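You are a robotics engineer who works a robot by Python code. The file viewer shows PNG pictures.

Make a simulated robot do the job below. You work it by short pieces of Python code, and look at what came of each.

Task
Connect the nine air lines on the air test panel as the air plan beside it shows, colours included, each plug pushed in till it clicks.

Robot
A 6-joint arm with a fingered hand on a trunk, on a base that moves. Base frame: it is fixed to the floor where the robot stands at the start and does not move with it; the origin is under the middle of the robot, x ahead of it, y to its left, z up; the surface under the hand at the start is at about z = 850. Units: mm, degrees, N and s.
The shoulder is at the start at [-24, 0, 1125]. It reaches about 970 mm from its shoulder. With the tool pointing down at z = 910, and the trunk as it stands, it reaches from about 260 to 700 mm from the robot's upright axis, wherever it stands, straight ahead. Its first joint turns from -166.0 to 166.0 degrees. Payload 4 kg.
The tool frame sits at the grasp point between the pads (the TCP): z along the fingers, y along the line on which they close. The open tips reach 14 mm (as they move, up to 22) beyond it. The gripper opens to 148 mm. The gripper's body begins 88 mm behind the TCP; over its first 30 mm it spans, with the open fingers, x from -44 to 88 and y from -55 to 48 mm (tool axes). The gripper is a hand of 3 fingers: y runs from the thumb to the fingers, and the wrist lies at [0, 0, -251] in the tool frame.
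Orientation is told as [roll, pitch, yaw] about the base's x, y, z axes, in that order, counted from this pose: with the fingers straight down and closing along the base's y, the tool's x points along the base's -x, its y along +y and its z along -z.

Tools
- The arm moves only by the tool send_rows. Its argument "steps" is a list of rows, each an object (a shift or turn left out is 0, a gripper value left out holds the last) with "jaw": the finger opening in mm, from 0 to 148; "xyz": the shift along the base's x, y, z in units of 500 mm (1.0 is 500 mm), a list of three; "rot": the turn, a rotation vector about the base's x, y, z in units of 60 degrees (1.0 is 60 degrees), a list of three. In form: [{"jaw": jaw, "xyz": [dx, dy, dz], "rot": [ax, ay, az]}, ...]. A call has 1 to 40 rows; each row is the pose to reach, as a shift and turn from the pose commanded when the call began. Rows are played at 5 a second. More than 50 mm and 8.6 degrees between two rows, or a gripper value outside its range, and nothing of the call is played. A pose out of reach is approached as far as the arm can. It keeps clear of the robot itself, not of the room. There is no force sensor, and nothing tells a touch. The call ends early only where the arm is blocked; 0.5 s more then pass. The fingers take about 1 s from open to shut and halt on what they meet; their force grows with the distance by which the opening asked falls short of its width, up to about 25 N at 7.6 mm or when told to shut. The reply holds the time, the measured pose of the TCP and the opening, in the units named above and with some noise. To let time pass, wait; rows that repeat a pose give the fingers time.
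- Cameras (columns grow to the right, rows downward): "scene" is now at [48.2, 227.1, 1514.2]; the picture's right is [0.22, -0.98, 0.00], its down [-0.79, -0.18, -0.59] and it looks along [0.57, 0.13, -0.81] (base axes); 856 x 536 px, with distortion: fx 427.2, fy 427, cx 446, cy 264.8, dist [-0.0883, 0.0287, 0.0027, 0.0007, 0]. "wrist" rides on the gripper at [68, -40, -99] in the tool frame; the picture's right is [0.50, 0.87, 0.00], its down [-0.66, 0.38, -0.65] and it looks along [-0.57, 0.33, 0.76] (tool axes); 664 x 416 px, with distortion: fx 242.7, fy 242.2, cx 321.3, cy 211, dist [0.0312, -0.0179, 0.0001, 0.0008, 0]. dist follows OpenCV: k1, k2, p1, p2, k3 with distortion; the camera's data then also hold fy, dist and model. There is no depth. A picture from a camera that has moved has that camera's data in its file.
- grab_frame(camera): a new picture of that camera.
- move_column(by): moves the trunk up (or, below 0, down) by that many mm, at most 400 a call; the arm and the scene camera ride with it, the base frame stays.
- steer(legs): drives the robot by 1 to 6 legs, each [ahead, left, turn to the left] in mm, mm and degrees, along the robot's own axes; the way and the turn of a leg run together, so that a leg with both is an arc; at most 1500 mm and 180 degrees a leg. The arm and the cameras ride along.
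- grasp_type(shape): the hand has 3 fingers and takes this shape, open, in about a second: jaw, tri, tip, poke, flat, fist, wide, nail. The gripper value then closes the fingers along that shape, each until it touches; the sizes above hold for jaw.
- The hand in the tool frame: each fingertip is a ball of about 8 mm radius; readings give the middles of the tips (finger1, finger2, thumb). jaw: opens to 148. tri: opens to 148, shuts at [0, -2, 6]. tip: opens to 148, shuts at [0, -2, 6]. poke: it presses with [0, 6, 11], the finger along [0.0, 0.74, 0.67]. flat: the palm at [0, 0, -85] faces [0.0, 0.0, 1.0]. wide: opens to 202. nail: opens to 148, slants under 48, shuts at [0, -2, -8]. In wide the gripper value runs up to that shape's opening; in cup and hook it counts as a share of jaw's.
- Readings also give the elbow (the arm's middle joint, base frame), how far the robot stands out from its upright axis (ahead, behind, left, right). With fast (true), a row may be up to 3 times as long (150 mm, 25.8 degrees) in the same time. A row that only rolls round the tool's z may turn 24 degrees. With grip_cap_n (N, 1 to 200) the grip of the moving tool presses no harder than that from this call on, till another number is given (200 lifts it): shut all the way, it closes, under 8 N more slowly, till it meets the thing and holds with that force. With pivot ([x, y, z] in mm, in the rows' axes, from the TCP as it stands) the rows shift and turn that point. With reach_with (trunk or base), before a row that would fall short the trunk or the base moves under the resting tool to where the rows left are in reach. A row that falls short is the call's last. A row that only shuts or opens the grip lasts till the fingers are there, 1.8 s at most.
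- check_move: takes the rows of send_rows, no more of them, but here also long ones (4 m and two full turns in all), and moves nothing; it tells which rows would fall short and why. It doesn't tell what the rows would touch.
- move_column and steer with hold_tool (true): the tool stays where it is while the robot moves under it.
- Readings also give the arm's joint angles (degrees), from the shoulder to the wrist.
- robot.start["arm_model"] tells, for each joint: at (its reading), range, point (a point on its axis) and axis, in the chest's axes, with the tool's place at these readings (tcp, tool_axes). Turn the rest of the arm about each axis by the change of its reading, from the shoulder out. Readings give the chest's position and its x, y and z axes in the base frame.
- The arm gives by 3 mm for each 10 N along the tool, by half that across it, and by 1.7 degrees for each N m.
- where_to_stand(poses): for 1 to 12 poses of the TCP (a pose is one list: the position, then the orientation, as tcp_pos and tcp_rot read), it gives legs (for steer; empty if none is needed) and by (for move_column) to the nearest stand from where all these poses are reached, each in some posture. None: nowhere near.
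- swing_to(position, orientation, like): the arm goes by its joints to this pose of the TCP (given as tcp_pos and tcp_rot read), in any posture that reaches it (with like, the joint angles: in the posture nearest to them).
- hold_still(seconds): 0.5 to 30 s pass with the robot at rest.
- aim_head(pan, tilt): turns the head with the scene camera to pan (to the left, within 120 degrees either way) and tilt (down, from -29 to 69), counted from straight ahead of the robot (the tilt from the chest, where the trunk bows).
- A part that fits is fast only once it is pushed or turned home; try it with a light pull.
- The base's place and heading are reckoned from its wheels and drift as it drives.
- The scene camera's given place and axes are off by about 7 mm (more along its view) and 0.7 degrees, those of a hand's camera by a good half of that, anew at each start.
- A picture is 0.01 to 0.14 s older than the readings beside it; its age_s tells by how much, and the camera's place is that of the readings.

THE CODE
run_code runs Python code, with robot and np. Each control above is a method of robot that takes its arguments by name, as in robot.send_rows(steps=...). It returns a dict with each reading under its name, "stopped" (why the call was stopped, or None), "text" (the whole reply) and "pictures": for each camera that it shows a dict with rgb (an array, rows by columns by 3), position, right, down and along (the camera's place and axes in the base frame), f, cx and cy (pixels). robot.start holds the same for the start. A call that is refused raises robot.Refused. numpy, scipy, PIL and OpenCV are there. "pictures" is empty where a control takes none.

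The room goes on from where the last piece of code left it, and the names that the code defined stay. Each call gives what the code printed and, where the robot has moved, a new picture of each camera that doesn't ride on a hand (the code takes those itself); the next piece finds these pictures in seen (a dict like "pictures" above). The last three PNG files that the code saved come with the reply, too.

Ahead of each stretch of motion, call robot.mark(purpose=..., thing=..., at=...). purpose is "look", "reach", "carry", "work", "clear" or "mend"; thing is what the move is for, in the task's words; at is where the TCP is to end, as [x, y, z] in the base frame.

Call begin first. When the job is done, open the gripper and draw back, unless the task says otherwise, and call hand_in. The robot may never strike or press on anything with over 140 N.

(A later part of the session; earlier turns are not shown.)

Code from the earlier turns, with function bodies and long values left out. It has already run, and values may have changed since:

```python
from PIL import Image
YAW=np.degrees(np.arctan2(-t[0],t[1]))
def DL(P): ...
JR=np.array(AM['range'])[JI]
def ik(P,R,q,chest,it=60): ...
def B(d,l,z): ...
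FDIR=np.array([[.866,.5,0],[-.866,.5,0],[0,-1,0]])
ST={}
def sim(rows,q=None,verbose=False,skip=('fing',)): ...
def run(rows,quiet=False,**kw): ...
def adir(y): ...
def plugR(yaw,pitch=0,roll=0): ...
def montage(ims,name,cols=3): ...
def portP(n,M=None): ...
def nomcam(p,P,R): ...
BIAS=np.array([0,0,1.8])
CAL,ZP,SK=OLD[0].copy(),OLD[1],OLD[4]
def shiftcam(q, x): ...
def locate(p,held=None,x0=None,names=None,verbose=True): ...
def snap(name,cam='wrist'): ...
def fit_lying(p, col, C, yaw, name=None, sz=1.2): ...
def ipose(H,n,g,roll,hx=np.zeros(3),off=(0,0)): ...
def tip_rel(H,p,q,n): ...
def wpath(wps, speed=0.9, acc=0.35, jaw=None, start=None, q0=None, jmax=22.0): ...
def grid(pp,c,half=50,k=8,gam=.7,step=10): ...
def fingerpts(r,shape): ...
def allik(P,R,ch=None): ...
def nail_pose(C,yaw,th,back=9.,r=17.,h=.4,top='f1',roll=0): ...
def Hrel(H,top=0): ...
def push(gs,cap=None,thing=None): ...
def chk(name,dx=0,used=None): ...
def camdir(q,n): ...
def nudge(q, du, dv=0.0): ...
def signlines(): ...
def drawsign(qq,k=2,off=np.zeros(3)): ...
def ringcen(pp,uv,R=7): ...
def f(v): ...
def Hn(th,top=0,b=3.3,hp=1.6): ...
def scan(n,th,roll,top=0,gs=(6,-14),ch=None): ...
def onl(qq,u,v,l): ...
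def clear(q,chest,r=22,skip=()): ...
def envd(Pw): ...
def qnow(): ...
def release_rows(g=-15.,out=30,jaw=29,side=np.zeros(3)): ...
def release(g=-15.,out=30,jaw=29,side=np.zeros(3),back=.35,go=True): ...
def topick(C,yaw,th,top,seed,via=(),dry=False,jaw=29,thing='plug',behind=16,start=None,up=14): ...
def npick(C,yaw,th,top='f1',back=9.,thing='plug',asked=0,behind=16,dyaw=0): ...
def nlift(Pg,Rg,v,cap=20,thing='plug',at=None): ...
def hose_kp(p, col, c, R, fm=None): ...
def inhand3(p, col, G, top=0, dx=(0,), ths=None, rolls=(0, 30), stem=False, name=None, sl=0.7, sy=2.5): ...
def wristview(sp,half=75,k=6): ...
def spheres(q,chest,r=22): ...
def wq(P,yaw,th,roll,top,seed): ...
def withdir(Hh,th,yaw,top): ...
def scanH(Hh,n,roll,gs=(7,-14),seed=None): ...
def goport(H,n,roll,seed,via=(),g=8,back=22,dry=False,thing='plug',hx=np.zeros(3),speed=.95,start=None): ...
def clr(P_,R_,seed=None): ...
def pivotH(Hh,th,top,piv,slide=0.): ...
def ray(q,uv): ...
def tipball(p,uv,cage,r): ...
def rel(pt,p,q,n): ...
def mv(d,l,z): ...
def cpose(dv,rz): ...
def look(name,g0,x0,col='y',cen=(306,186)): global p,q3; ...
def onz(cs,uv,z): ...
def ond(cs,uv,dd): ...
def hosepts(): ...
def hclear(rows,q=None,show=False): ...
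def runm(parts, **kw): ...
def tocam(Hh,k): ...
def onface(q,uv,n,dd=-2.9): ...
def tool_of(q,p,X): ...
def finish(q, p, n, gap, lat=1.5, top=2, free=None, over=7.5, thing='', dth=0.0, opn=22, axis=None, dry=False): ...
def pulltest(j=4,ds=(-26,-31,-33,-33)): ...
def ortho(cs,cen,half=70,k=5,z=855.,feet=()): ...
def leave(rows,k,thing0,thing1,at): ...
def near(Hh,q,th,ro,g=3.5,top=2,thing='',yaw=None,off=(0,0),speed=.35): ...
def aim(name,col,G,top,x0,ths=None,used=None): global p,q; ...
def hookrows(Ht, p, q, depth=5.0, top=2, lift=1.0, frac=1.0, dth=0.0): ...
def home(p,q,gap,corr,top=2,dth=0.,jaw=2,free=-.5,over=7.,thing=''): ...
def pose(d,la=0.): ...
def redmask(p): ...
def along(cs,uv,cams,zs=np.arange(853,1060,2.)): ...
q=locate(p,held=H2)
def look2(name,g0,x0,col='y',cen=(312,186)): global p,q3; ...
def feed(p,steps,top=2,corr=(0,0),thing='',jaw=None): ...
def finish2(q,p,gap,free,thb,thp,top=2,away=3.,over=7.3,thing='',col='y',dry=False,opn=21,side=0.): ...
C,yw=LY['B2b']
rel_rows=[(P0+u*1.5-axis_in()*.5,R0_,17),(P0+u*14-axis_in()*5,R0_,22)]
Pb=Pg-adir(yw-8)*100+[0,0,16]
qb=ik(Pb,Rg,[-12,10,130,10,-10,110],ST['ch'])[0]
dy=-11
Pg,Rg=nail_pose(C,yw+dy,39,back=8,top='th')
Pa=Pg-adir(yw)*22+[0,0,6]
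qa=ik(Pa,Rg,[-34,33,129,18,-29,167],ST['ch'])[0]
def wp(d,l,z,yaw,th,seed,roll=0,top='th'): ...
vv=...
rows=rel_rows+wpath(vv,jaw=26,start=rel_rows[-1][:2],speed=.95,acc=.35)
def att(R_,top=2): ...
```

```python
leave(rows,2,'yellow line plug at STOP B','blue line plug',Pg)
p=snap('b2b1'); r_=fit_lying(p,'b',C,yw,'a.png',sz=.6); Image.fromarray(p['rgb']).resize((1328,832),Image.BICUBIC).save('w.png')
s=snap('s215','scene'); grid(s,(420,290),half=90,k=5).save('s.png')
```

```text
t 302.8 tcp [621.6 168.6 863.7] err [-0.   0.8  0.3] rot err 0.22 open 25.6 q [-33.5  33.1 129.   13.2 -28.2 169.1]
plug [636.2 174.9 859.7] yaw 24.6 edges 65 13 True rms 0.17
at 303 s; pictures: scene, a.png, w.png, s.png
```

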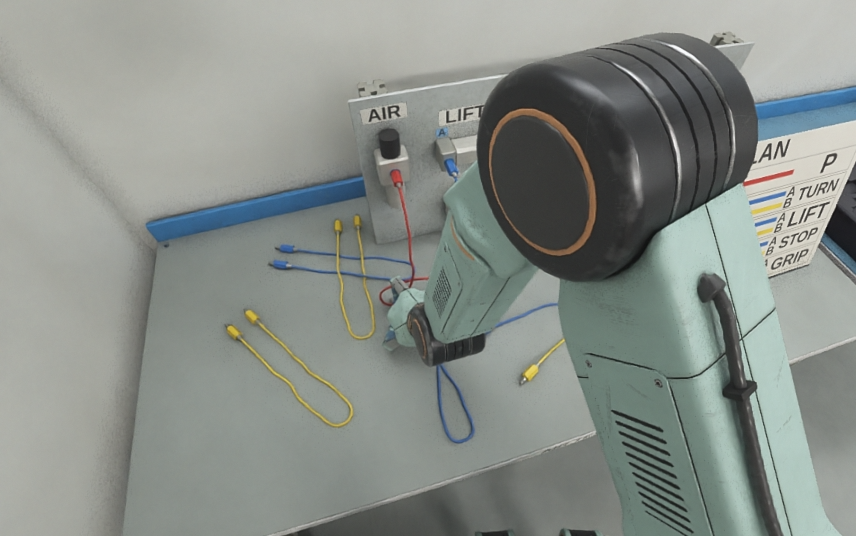

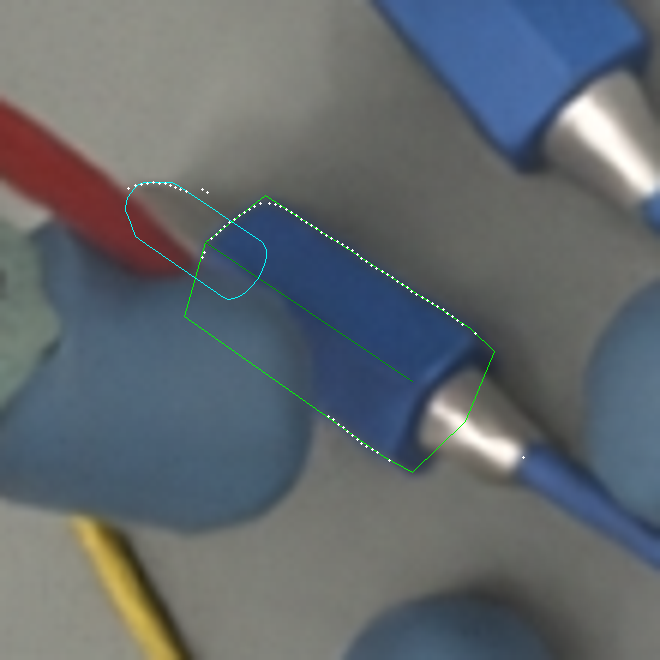

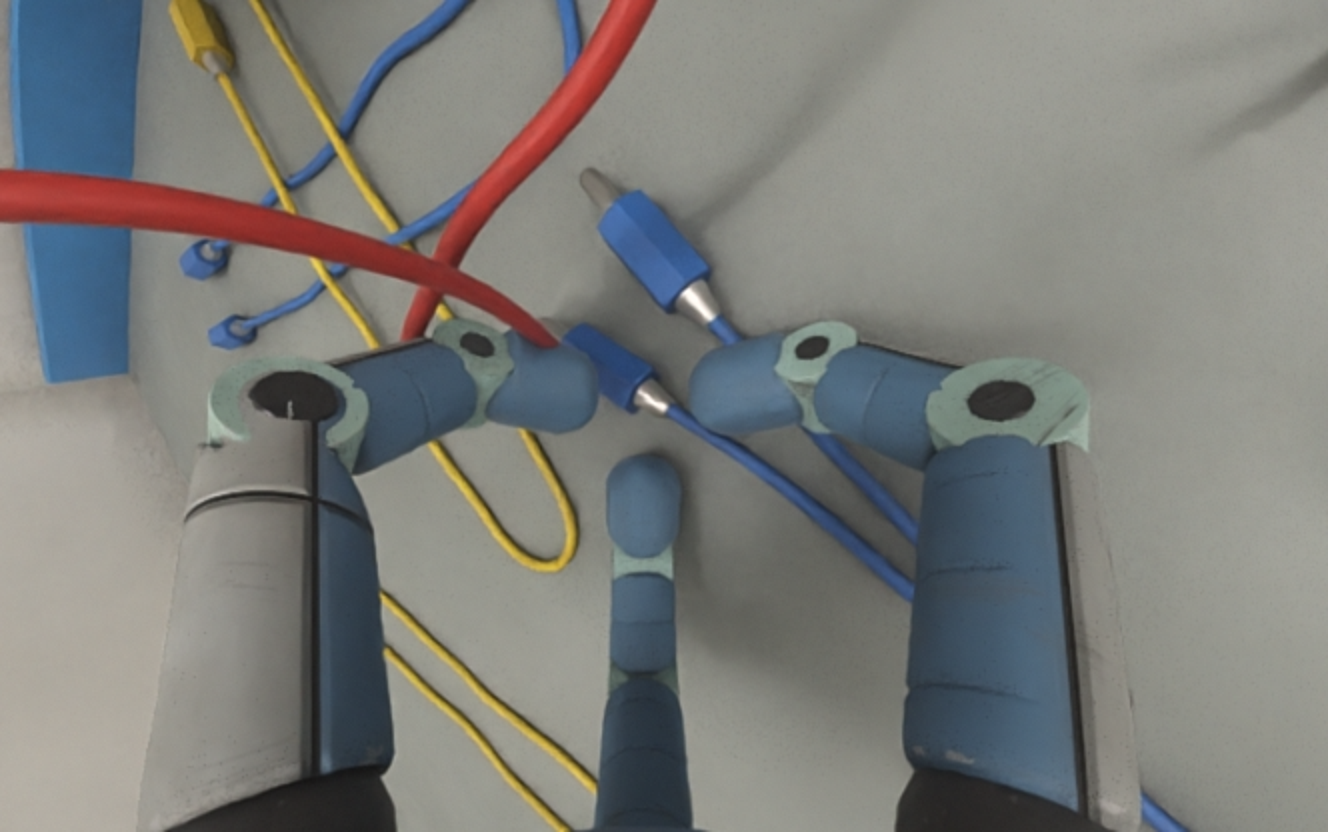

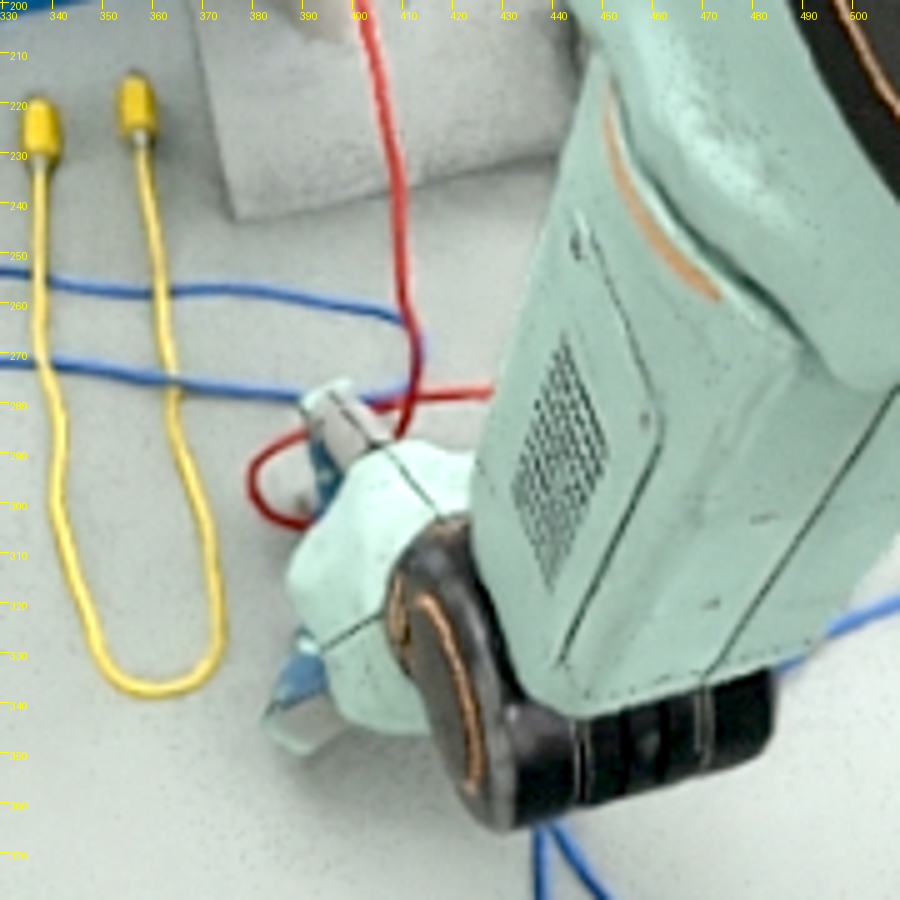

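```python
C,yw=B(636.4,174.9,ZP+.3),r_[1]
Pg,Rg,H0=npick(C,yw,39,'th',back=7.6,thing='blue line plug',asked=8,behind=16,dyaw=-12)
p=snap('b2b2'); Hc,im=inhand4(p,'b',H0,2,ths=(38,46),sy=5)
montage([im,grid(p,(322,190),half=50,k=7)],'a.png',2); Image.fromarray(p['rgb']).resize((1328,832),Image.BICUBIC).save('w.png')
```

```text
t 304.9 tcp [639.3 176.8 857.4] err [-1.2  1.   1.3] rot err 0.35 open 9.8 q [-33.6  35.1 125.3  13.5 -26.5 168.3]
closed [ 10.2   4.3  -8.6  -9.6   4.6  -8.7  -0.4 -10.9 -10.6]
fit c [-1.6 -0.6 -2.1] yaw -0.7 th 39.6 tip [19.  -0.9 15. ] tips [-6.2 -9.7  3.4 -6.7 10.1  3.1  4.1  1.2 14.5] score [27, 23, 17, 17]
at 305 s; pictures: scene, a.png, w.png
```

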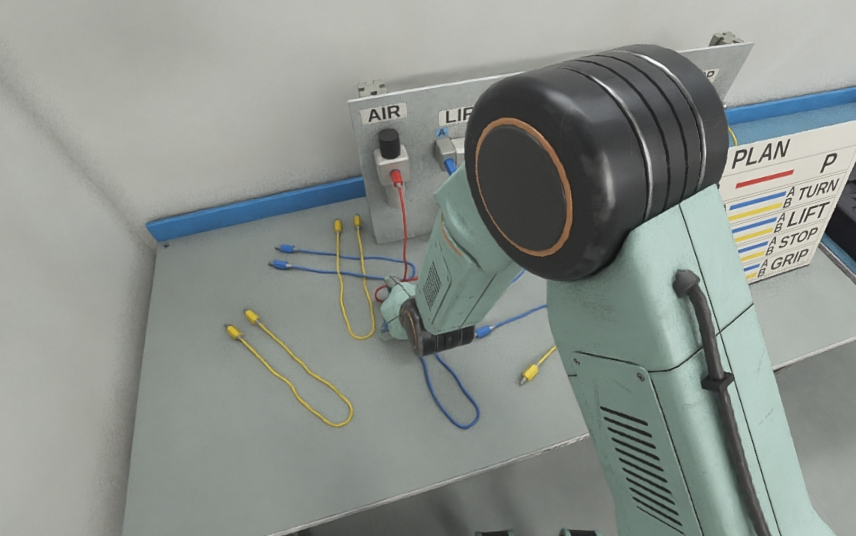

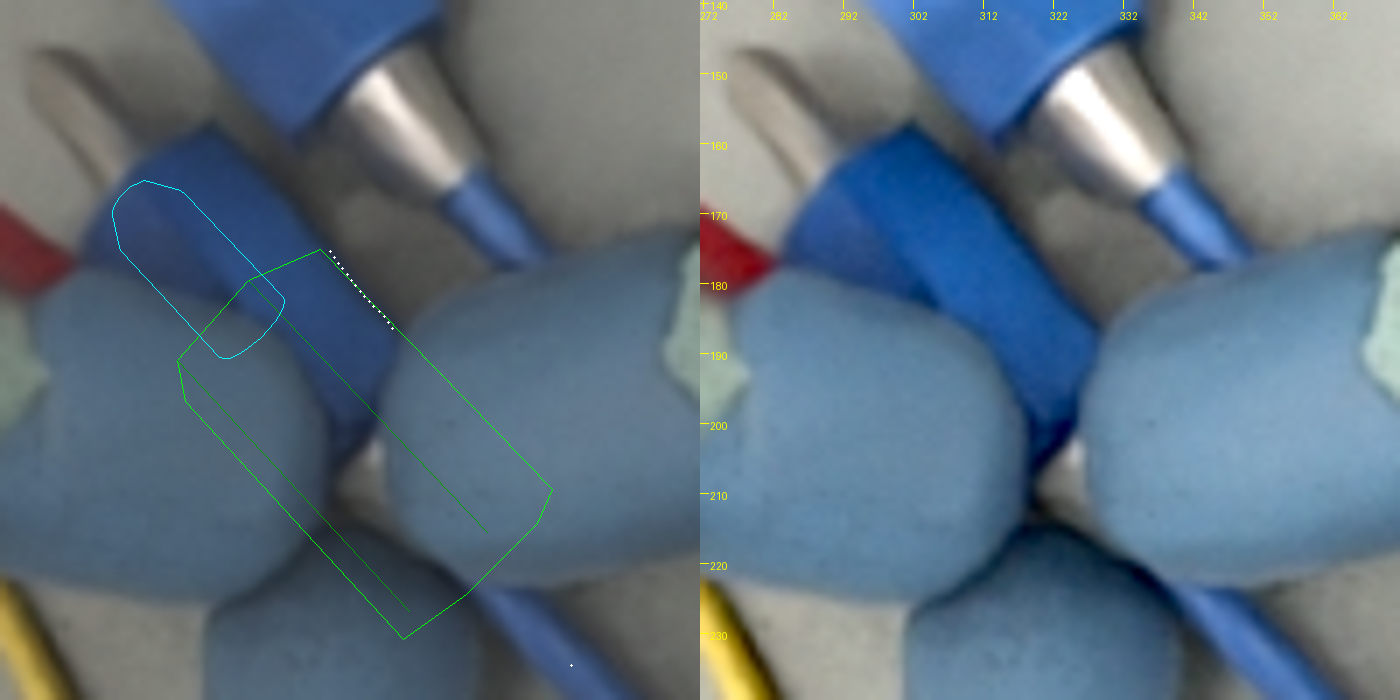

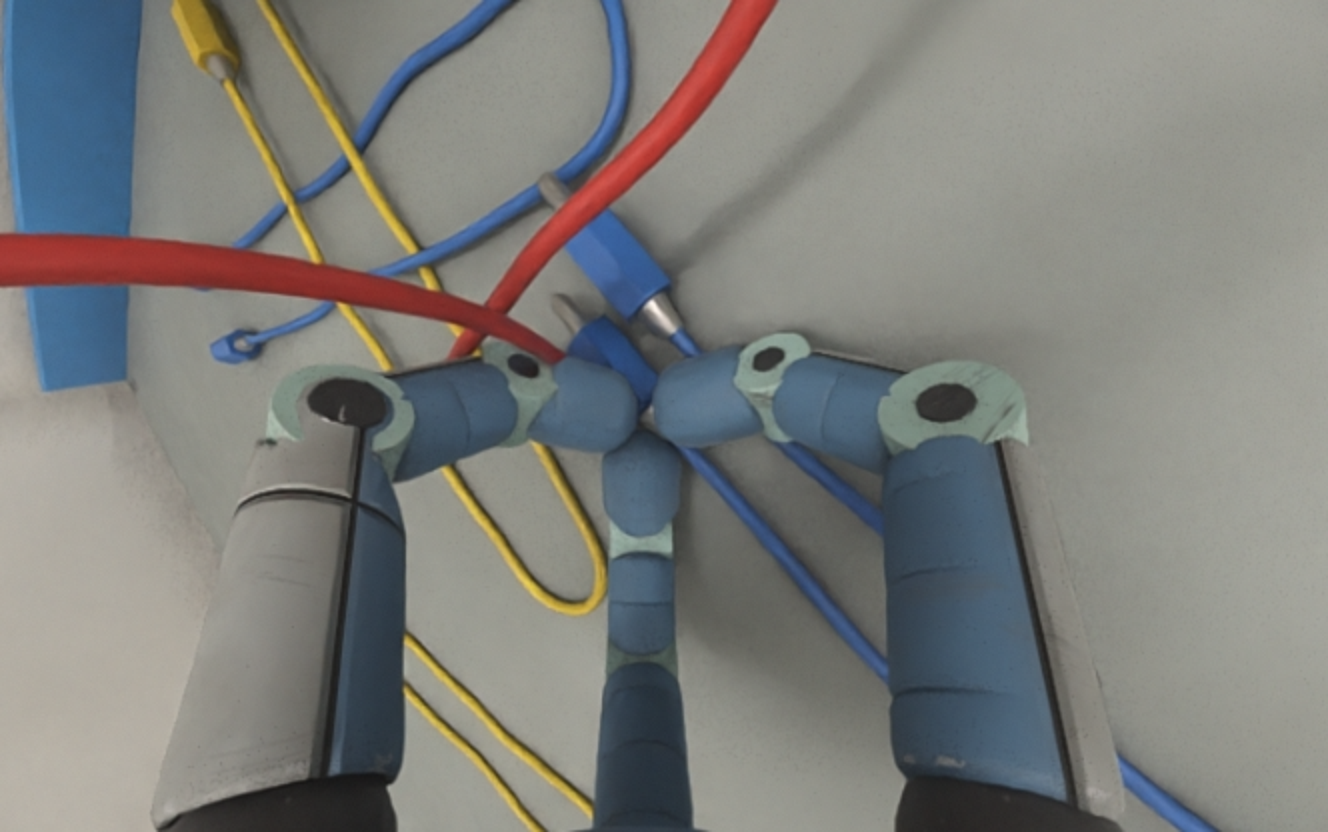

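```python
qw=nomcam(p,p['cP']+BIAS-[0,0,1],p['cR'])
r1=fit_lying(p,'b',C+adir(yw)*11,yw-8,None,sz=.6); r2=fit_lying(p,'b',onz(qw,(311,131),ZP),YAW+3,None,sz=.6); montage([r1[2],r2[2]],'a.png',2)
for dy in (0,-6):
    Pg,Rg=nail_pose(r1[0],r1[1]+dy,39,back=7.5,top='th'); print(dy,DL(Pg-ST['cP']),ik(Pg,Rg,ST['q'],ST['ch']))
    for rr,zz,rad in fingerpts(21.5,'nail')[:4]:
        X=Pg+BIAS+Rg@(FDIR[0]*rr+[0,0,zz])-r2[0]; print('  in twin frame',(X@plugR(r2[1])).round(1))
```

```text
plug [649.8 175.  859.9] yaw 8.2 edges 60 40 False rms 0.29
plug [666.5 157.5 860.4] yaw 6.9 edges 117 4 False rms 0.56
0 [13.6 -0.2  1.3] (array([-34.3,  36.2, 122.4,  21.3, -25.4, 164.9]), 0.03421941653087798)
  in twin frame [-23.1   0.5  -1.7]
  in twin frame [-29.9  -9.2  -1.7]
  in twin frame [-36.6 -18.4  -1.5]
  in twin frame [-48.2 -25.2   7. ]
-6 [13.6 -0.7  1.3] (array([-36.5,  36.6, 121.7,  33.3, -26.6, 160.2]), 0.011408185098149415)
  in twin frame [-25.    1.5  -1.7]
  in twin frame [-32.8  -7.4  -1.7]
  in twin frame [-40.5 -15.9  -1.5]
  in twin frame [-52.7 -21.4   7. ]
at 305 s; pictures: a.png
```

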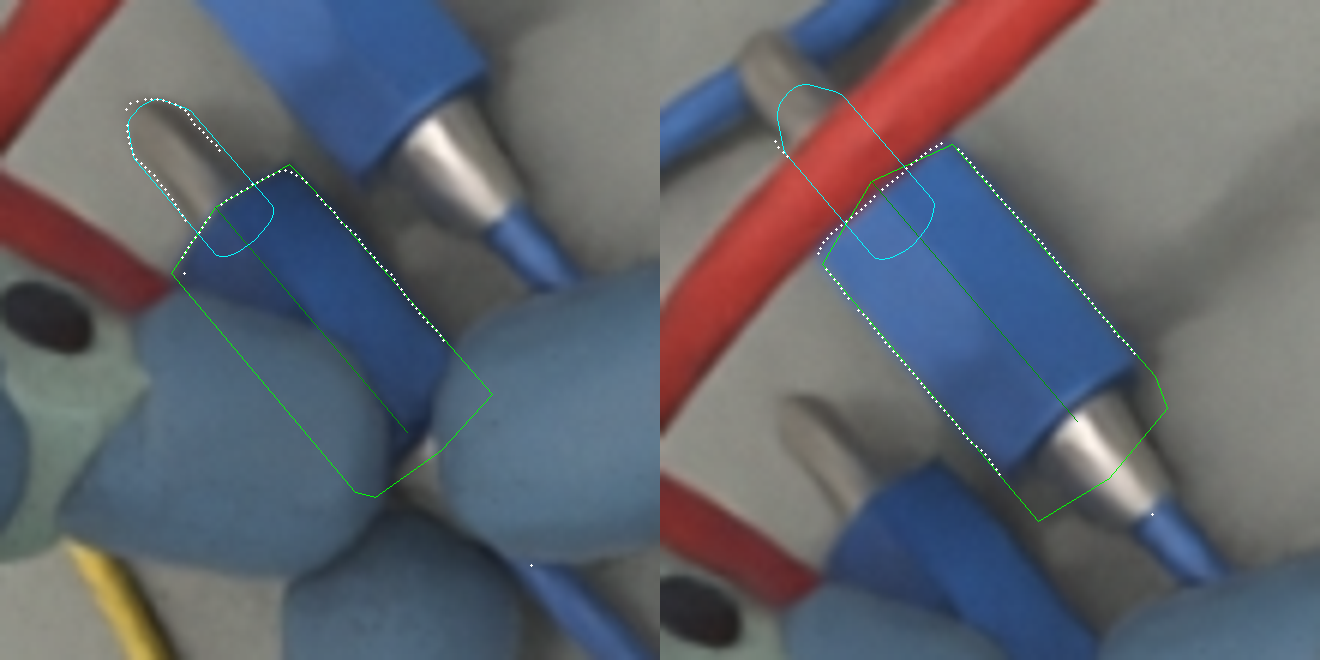

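```python
C,yw=r1[0].copy(),r1[1]; C[2]=ZP+.3
Pg,Rg=nail_pose(C,yw+2,39,back=7.3,top='th'); P0=ST['cP'].copy(); R_=ST['cR']
rows=[(P0+[0,0,2.5],R_,20),(P0+[0,0,4.2],R_,30),((P0+Pg)/2+[0,0,3.6],Rg,30),(Pg+[0,0,3],Rg,30),(Pg+[0,0,2.6],Rg,30)]
robot.mark(purpose='mend',thing='blue line plug',at=[float(v) for v in Pg]); run(rows)
p=snap('b2b3'); r1=fit_lying(p,'b',C,yw,'a.png',sz=.6); Image.fromarray(p['rgb']).resize((1328,832),Image.BICUBIC).save('w.png')
```

```text
t 306.3 tcp [652.8 176.4 861.7] err [-1.4  0.6  1.4] rot err 0.19 open 30.0 q [-33.8  35.3 122.8  18.  -24.6 165.7]
plug [651.3 175.5 859.9] yaw 5.1 edges 121 21 True rms 0.17
at 306 s; pictures: scene, a.png, w.png
```

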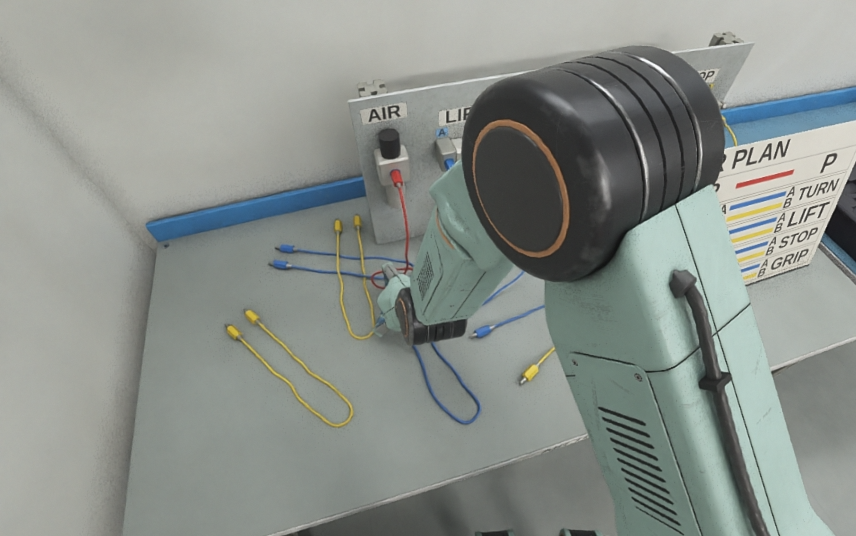

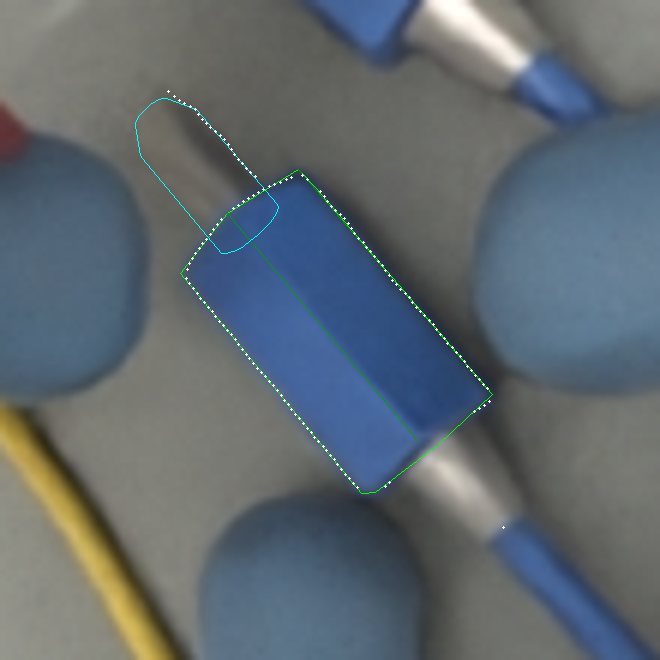

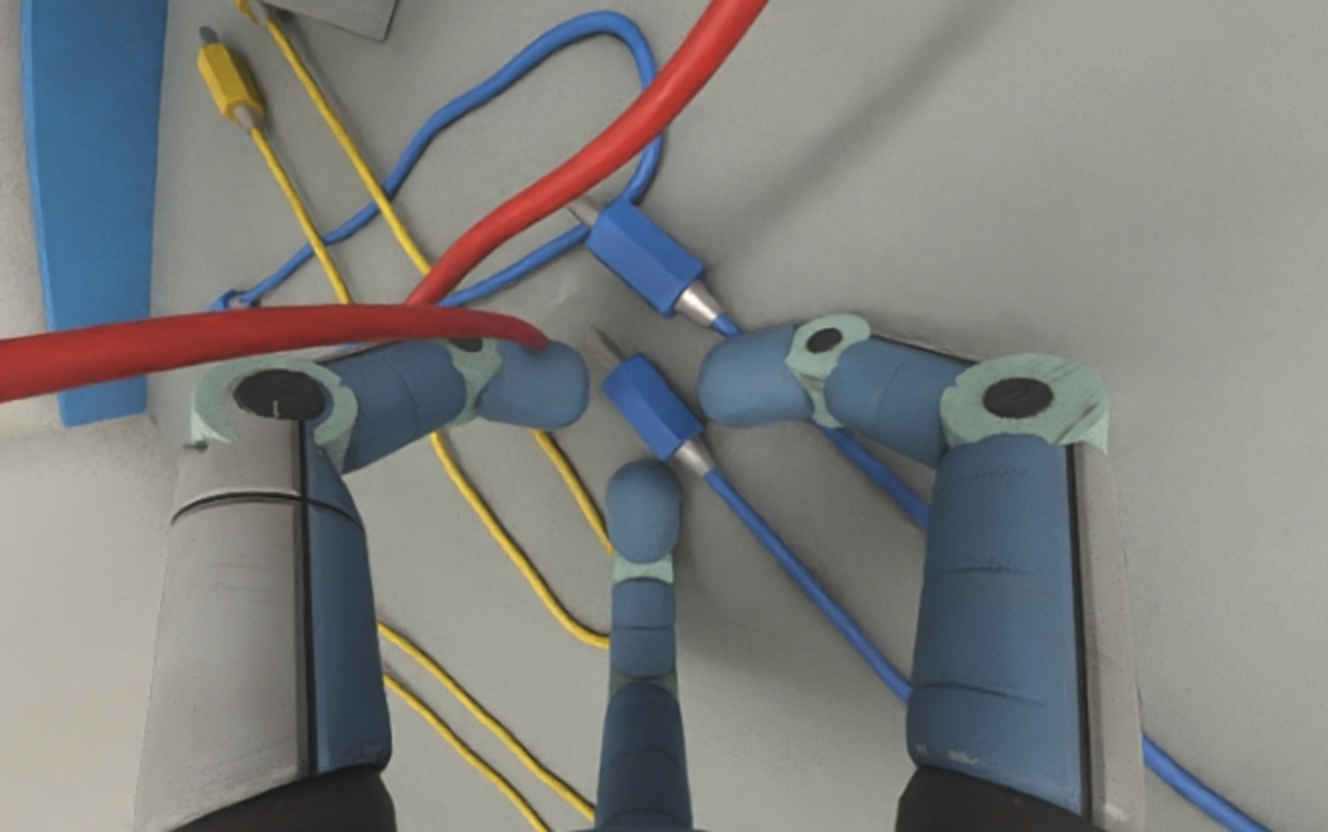

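```python
C,yw=r1[0].copy(),r1[1]; C[2]=ZP+.3
Pg,Rg=nail_pose(C,yw+3,39,back=7.5,top='th'); H0=(Rg.T@(C-BIAS-Pg),Rg.T@plugR(yw))
run([(Pg+[0,0,.5],Rg,28),(Pg+[0,0,-1],Rg,8),(Pg+[0,0,-1.4],Rg,8),(Pg+[0,0,-1.4],Rg,8),(Pg+[0,0,-1.4],Rg,8)],grip_cap_n=8); print(ST['tips'].ravel())
p=snap('b2b4'); Hc,im=inhand4(p,'b',H0,2,ths=(38,46),sy=5)
montage([im,grid(p,(322,190),half=50,k=7)],'a.png',2); Image.fromarray(p['rgb']).resize((1328,832),Image.BICUBIC).save('w.png')
```

```text
t 307.8 tcp [653.8 178.2 860.5] err [-1.8  2.1  4.2] rot err 0.24 open 12.6 q [-34.6  36.  122.2  22.7 -25.  163.7]
[ 13.9   6.6  -7.8 -12.6   6.3  -8.    0.1 -11.4  -9.6]
fit c [-4.2 -0.7 -4.9] yaw -1.9 th 42.3 tip [15.5 -1.6 13.1] tips [ -3.3 -13.3   0.9  -4.1  13.2   0.5   8.3   1.3  13.9] score [25, 25, 25, 23]
at 308 s; pictures: scene, a.png, w.png
```

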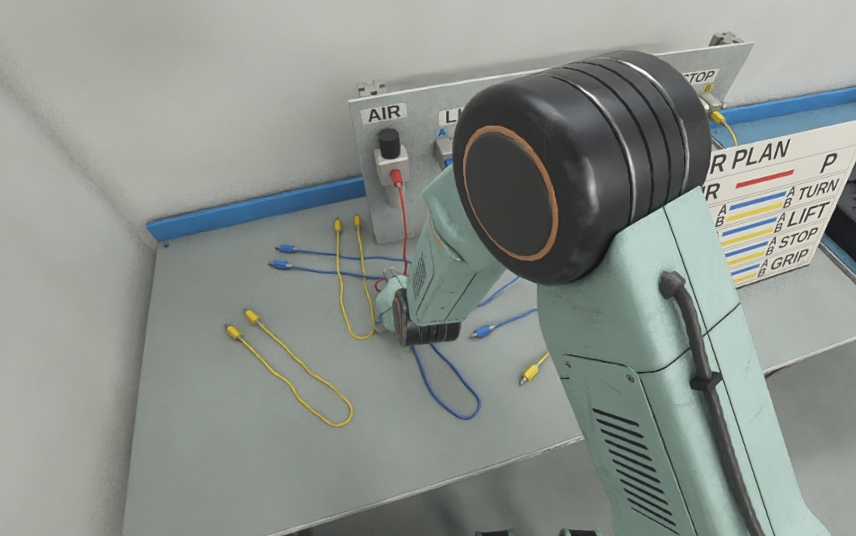

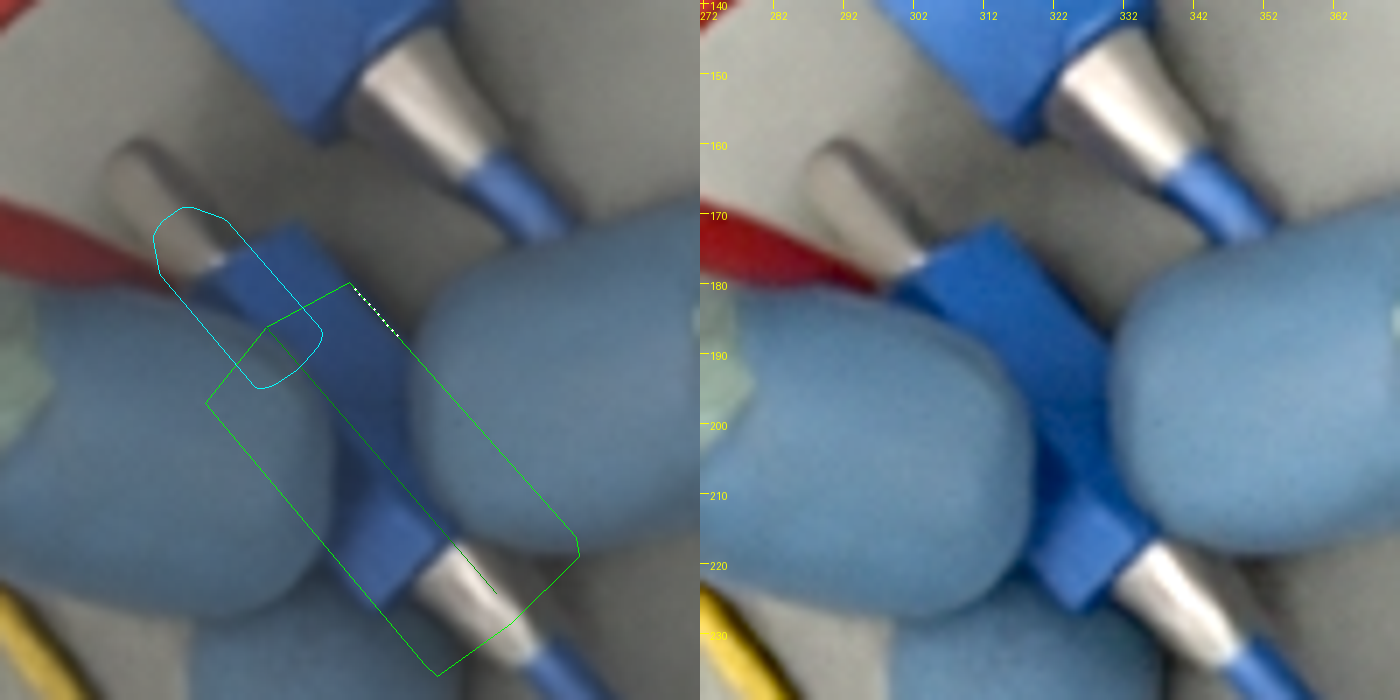

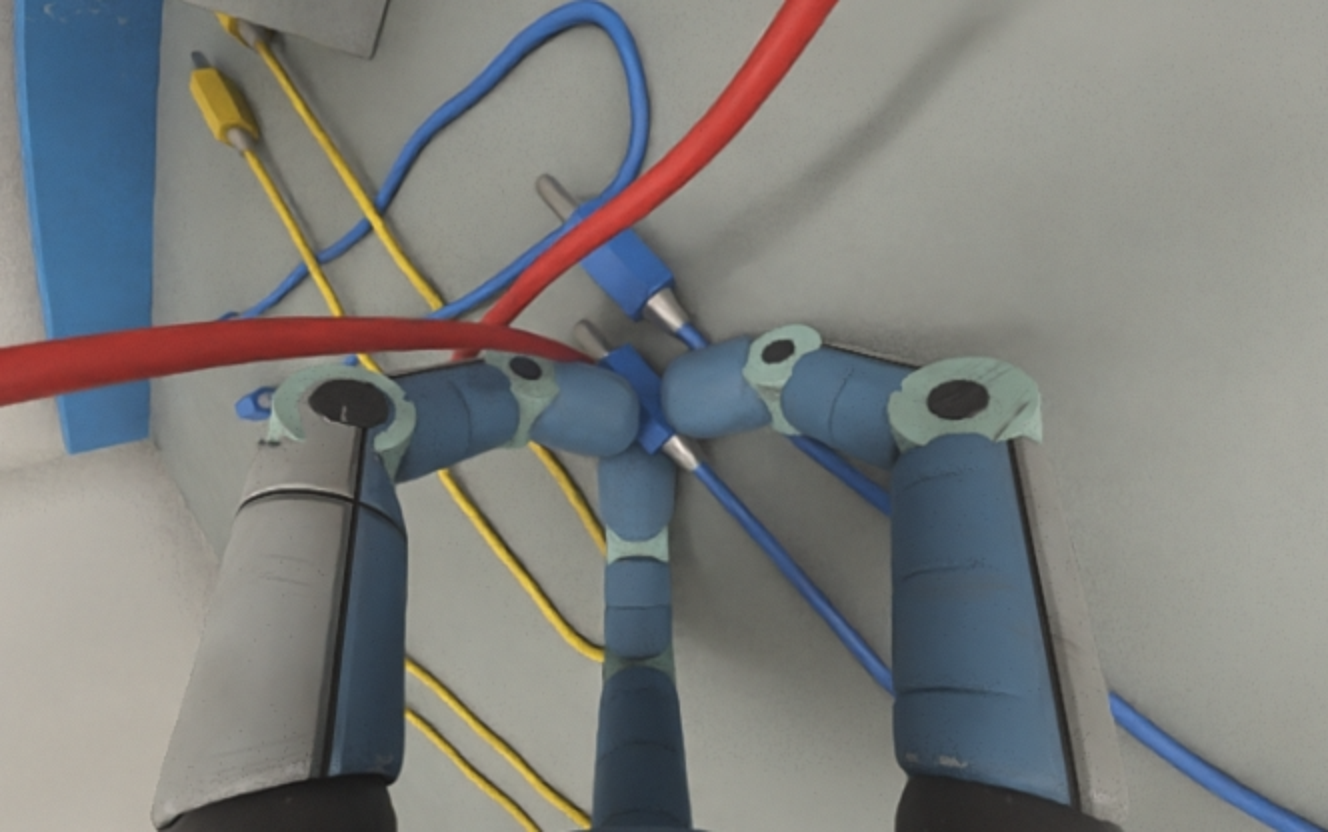

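```python
n='3A'; ro=55; Hq=withdir(Hn(37,2,b=4),50,0,2); print(scanH(Hq,n,ro,gs=(12,5,-12)))
Hc=Hn(40,2,b=3.8)
q0=qnow(); P0=ST['cP']; R_=ST['cR']; z0=P0[2]
pre=[(P0+[0,0,3.6],R_,8)]+[(P0+B(-d,0,4),R_,8) for d in (8,25,50,78,100)]
st=pre[-1][:2]; qs=ik(*st,q0,ST['ch'])[0]; print(qs)
P1,R1=ipose(Hq,n,11,ro); q1=ik(P1,R1,[5,43,112,0,-52,120],ST['ch'])[0]; print(q1)
via=[(B(532,168,880),[0,0,0,24,-25,160]),(B(528,120,925),[0,0,0,24,-8,150]),(B(540,35,975),[0,0,0,22,6,142]),(B(590,-85,995),[0,0,0,16,-8,136]),(B(665,-195,975),[0,0,0,10,-36,126])]
rows=goport(Hq,n,ro,q1,via=via,back=0,g=11,dry=2,start=st); hclear([(a,b,12) for a,b,_ in rows],qs)
```

```text
[[(26, 'table', 'fing4b'), (54, 'sign', 'fing4b')], [(26, 'table', 'fing4b'), (55, 'panel', 'fing2t')], [(26, 'table', 'fing4b'), (38, 'panel', 'fing2t')]]
[-39.7  31.9 139.2  21.4 -37.6 171. ]
[  2.4  42.2 114.2  18.3 -53.  113.2]
0 [547.7 175.5 863.9] [-39.8  30.2 139.8  22.4 -34.6 168. ] 0.0 18 (5, 'table', 'fing1b')
1 [533.5 170.  876.1] [-39.1  25.7 140.7  23.9 -27.  161.5] 0.0 8 (18, 'table', 'fing1b')
2 [528.7 143.2 906.2] [-33.8  18.  140.6  23.9 -14.3 153.6] 0.0 13 (49, 'table', 'fing1b')
3 [528.5 107.8 934.2] [-27.6  11.8 140.1  23.7  -5.  148.6] 0.0 9 (78, 'table', 'fing1b')
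4 [533.3  70.7 959.2] [-21.2   7.5 138.5  22.7   2.8 145.1] 0.0 8 (104, 'table', 'fing1b')
5 [541.1  29.8 976.4] [-15.4   5.2 137.2  21.6   6.  141.9] 0.0 6 (120, 'table', 'fing1b')
6 [554.9 -11.9 986.4] [-11.    4.7 136.7  19.6   2.9 139.9] 0.0 4 (128, 'table', 'fing1b')
7 [573.4 -52.5 993. ] [ -7.3   5.8 136.   17.4  -2.7 138.2] 0.0 6 (130, 'table', 'fing2b')
8 [594.1 -92.6 994.9] [ -4.1   8.6 134.5  15.6  -9.3 135.4] 0.0 7 (103, 'sign', 'fing4a')
9 [ 617.2 -130.3  991.2] [ -1.5  13.  132.7  13.2 -17.8 132.7] 0.0 8 (71, 'sign', 'fing4a')
10 [ 640.9 -163.9  984.4] [  0.7  18.3 130.4  11.  -27.1 129.7] 0.0 9 (51, 'sign', 'fing5a')
11 [ 665.5 -195.7  974.8] [  2.5  24.6 127.   10.  -36.2 125.9] 0.0 9 (43, 'sign', 'fing5a')
12 [ 691.4 -226.1  955.3] [  3.2  32.5 121.8  12.3 -44.8 120.4] 0.0 9 (46, 'sign', 'hand-110')
13 [ 709.4 -245.   934.6] [  2.8  38.9 117.   16.1 -50.4 115.7] 0.0 6 (25, 'manif', 'fing2t')
14 [ 718.  -253.2  923.3] [  2.4  42.2 114.2  18.3 -53.  113.2] 0.0 3 (16, 'manif', 'fing2t')
rows 15 end q [  2.4  42.2 114.2  18.3 -53.  113.2] max dq 18 max err 0.0 clear (5, 'table', 'fing1b', 0)
hoses {'LA': (92, 'fing2t', 5), 'AIR': (-1, 'fing1t', 0), '2A': (46, 'fing4t', 14)}
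at 308 s; pictures: none, as the robot has not moved
```

```python
Hq=withdir(Hn(35,2,b=4),47,0,2); P1,R1=ipose(Hq,n,11,ro); q1=ik(P1,R1,q1,ST['ch'])[0]
rows=pre+goport(Hq,n,ro,q1,via=via,back=0,g=11,dry=1,start=st)
robot.mark(purpose='carry',thing='blue line plug to V3 A',at=[float(v) for v in rows[-1][0]]); run(rows+[rows[-1]]*2,grip_cap_n=15); print(ST['tips'].ravel())
def arrive(name,col,G,top=2,ths=(20,32,44,58)):
    global p,q
    p=snap(name); Hh,im=inhand4(p,col,G,top,ths=ths,dx=(0,3),sy=4)
    q=locate(p,held=Hh); print(tip_rel(Hh,p,q,n))
    montage([im,grid(p,(312,186),half=50,k=7)],'a.png',2); Image.fromarray(p['rgb']).resize((1328,832),Image.BICUBIC).save('w.png'); return Hh
H2=arrive('b2b5','b',Hc)
```

```text
rows 15 end q [  1.1  41.8 113.4  23.8 -50.9 109.8] max dq 18 max err 0.0 clear (5, 'table', 'fing1b', 0)
t 312.9 tcp [ 717.  -251.4  925.8] err [-0.9  1.8  2.5] rot err 0.35 open 9.2 q [  0.9  41.5 113.6  24.3 -50.9 109.4]
[ 12.7   4.9  -7.1 -12.6   3.5  -7.    0.   -9.5  -9.6]
fit c [ 1.9 -1.6 -0.8] yaw -5.4 th 36.3 tip [23.4 -4.2 15. ] tips [ -8.2 -11.8   1.9  -9.4  13.5   0.9   0.7   2.5  11.4] score [55, 55, 55, 55]
hand off [-0.2 -1.8  1.7 -0.   0.   0. ] sd [0.7 0.3 0.9] {'3A': 43} score 42
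(array([-8.1, -3.5,  5.6]), array([  5.1,  10.5, -45.6]))
at 313 s; pictures: scene, a.png, w.png
```

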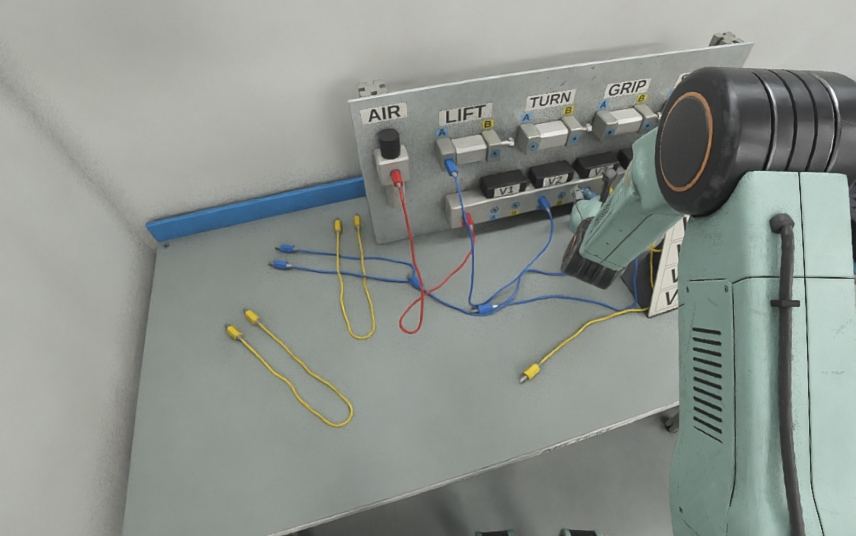

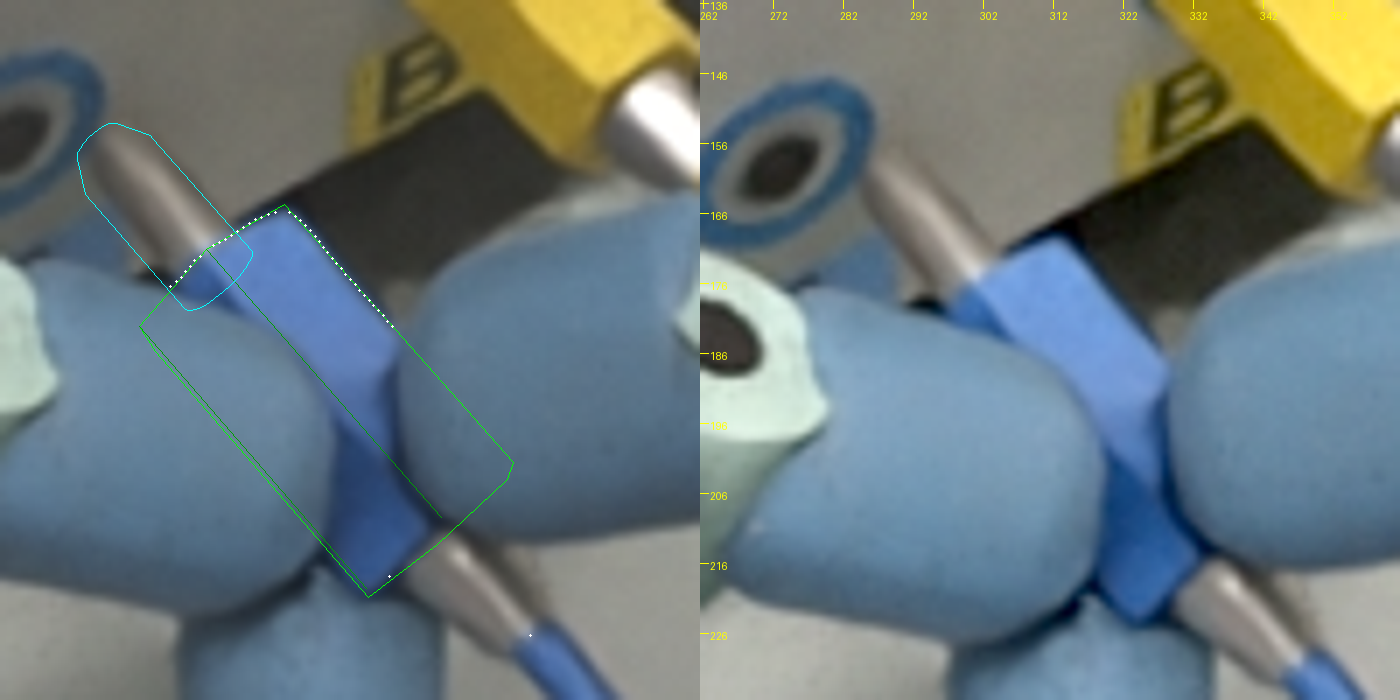

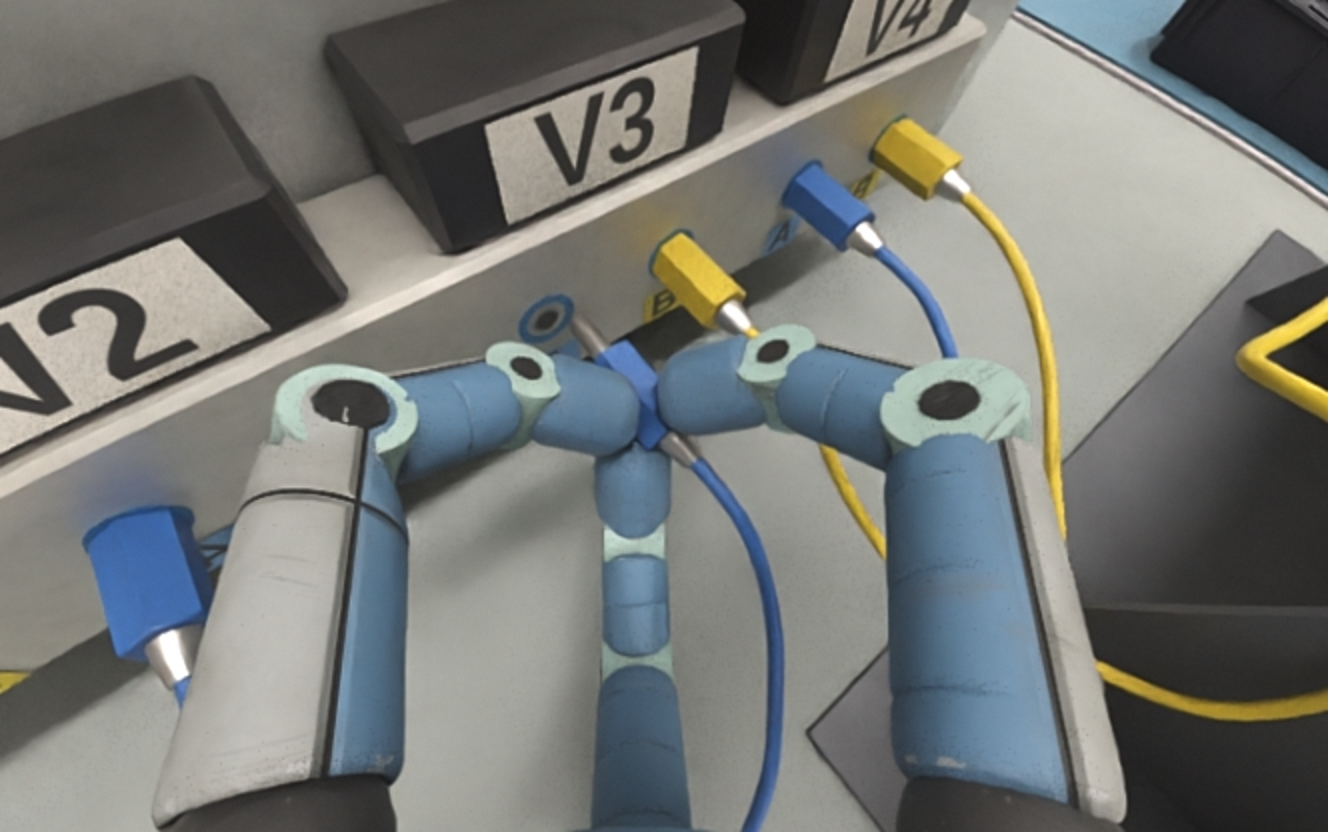

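```python
def setx(p,q,x):
    P0_=p['cP']+BIAS; c=nomcam(p,P0_,p['cR']); c['W']=P0_; c=shiftcam(c,np.array(x,float)); c['x']=np.array(x,float); c['O']=q.get('O',{}); return c
uc=q['position']-portP(n); uc/=np.linalg.norm(uc); ud=DL(uc)
x=q['x'].copy(); x[:3]+=ud*((np.array([-.4,-2.1,2.3])-x[:3])@ud)*.6; q=setx(p,q,x); print(x)
A,Bq=hookrows(H2,p,q,depth=3.5); xfree=q['x'].copy()
rows=A+Bq; print(clr(*rows[-1][:2]))
robot.mark(purpose='work',thing='blue line plug into V3 A',at=[float(v) for v in rows[-1][0]]); run(rows); print(ST['tips'].ravel())
x_=look2('b2b6',10,xfree,col='b')
```

```text
[-0.4 -1.8  2.  -0.   0.   0. ]
ball [-11.1  -3.7   5.3] pinch off [-31.9  -2.8  -6. ]
[(2, 'manif', 'fing2t'), (19, 'plugs', 'fing1a'), (28, 'table', 'fing4b'), (47, 'panel', 'fing2t')]
t 315.0 tcp [ 729.9 -246.8  926.2] err [0.  0.1 2.2] rot err 0.21 open 8.3 q [ -0.3  42.  111.7  26.1 -49.9 108.1]
[ 12.5   6.4  -7.5 -13.1   5.6  -7.4  -0.3 -12.   -6.6]
3A gap 12.1 yaw 3.5 pitch -0.2 roll 3 score 37 rings {'2B': 12, '3A': 20} hand off [-3.4 -0.9  6.4]
[array([-35.8,  -6.1,  14.2]), array([-35.7,   8.8,  -6.6]), array([-23.2,  12. ,  10.9])]
at 315 s; pictures: scene, a.png
```

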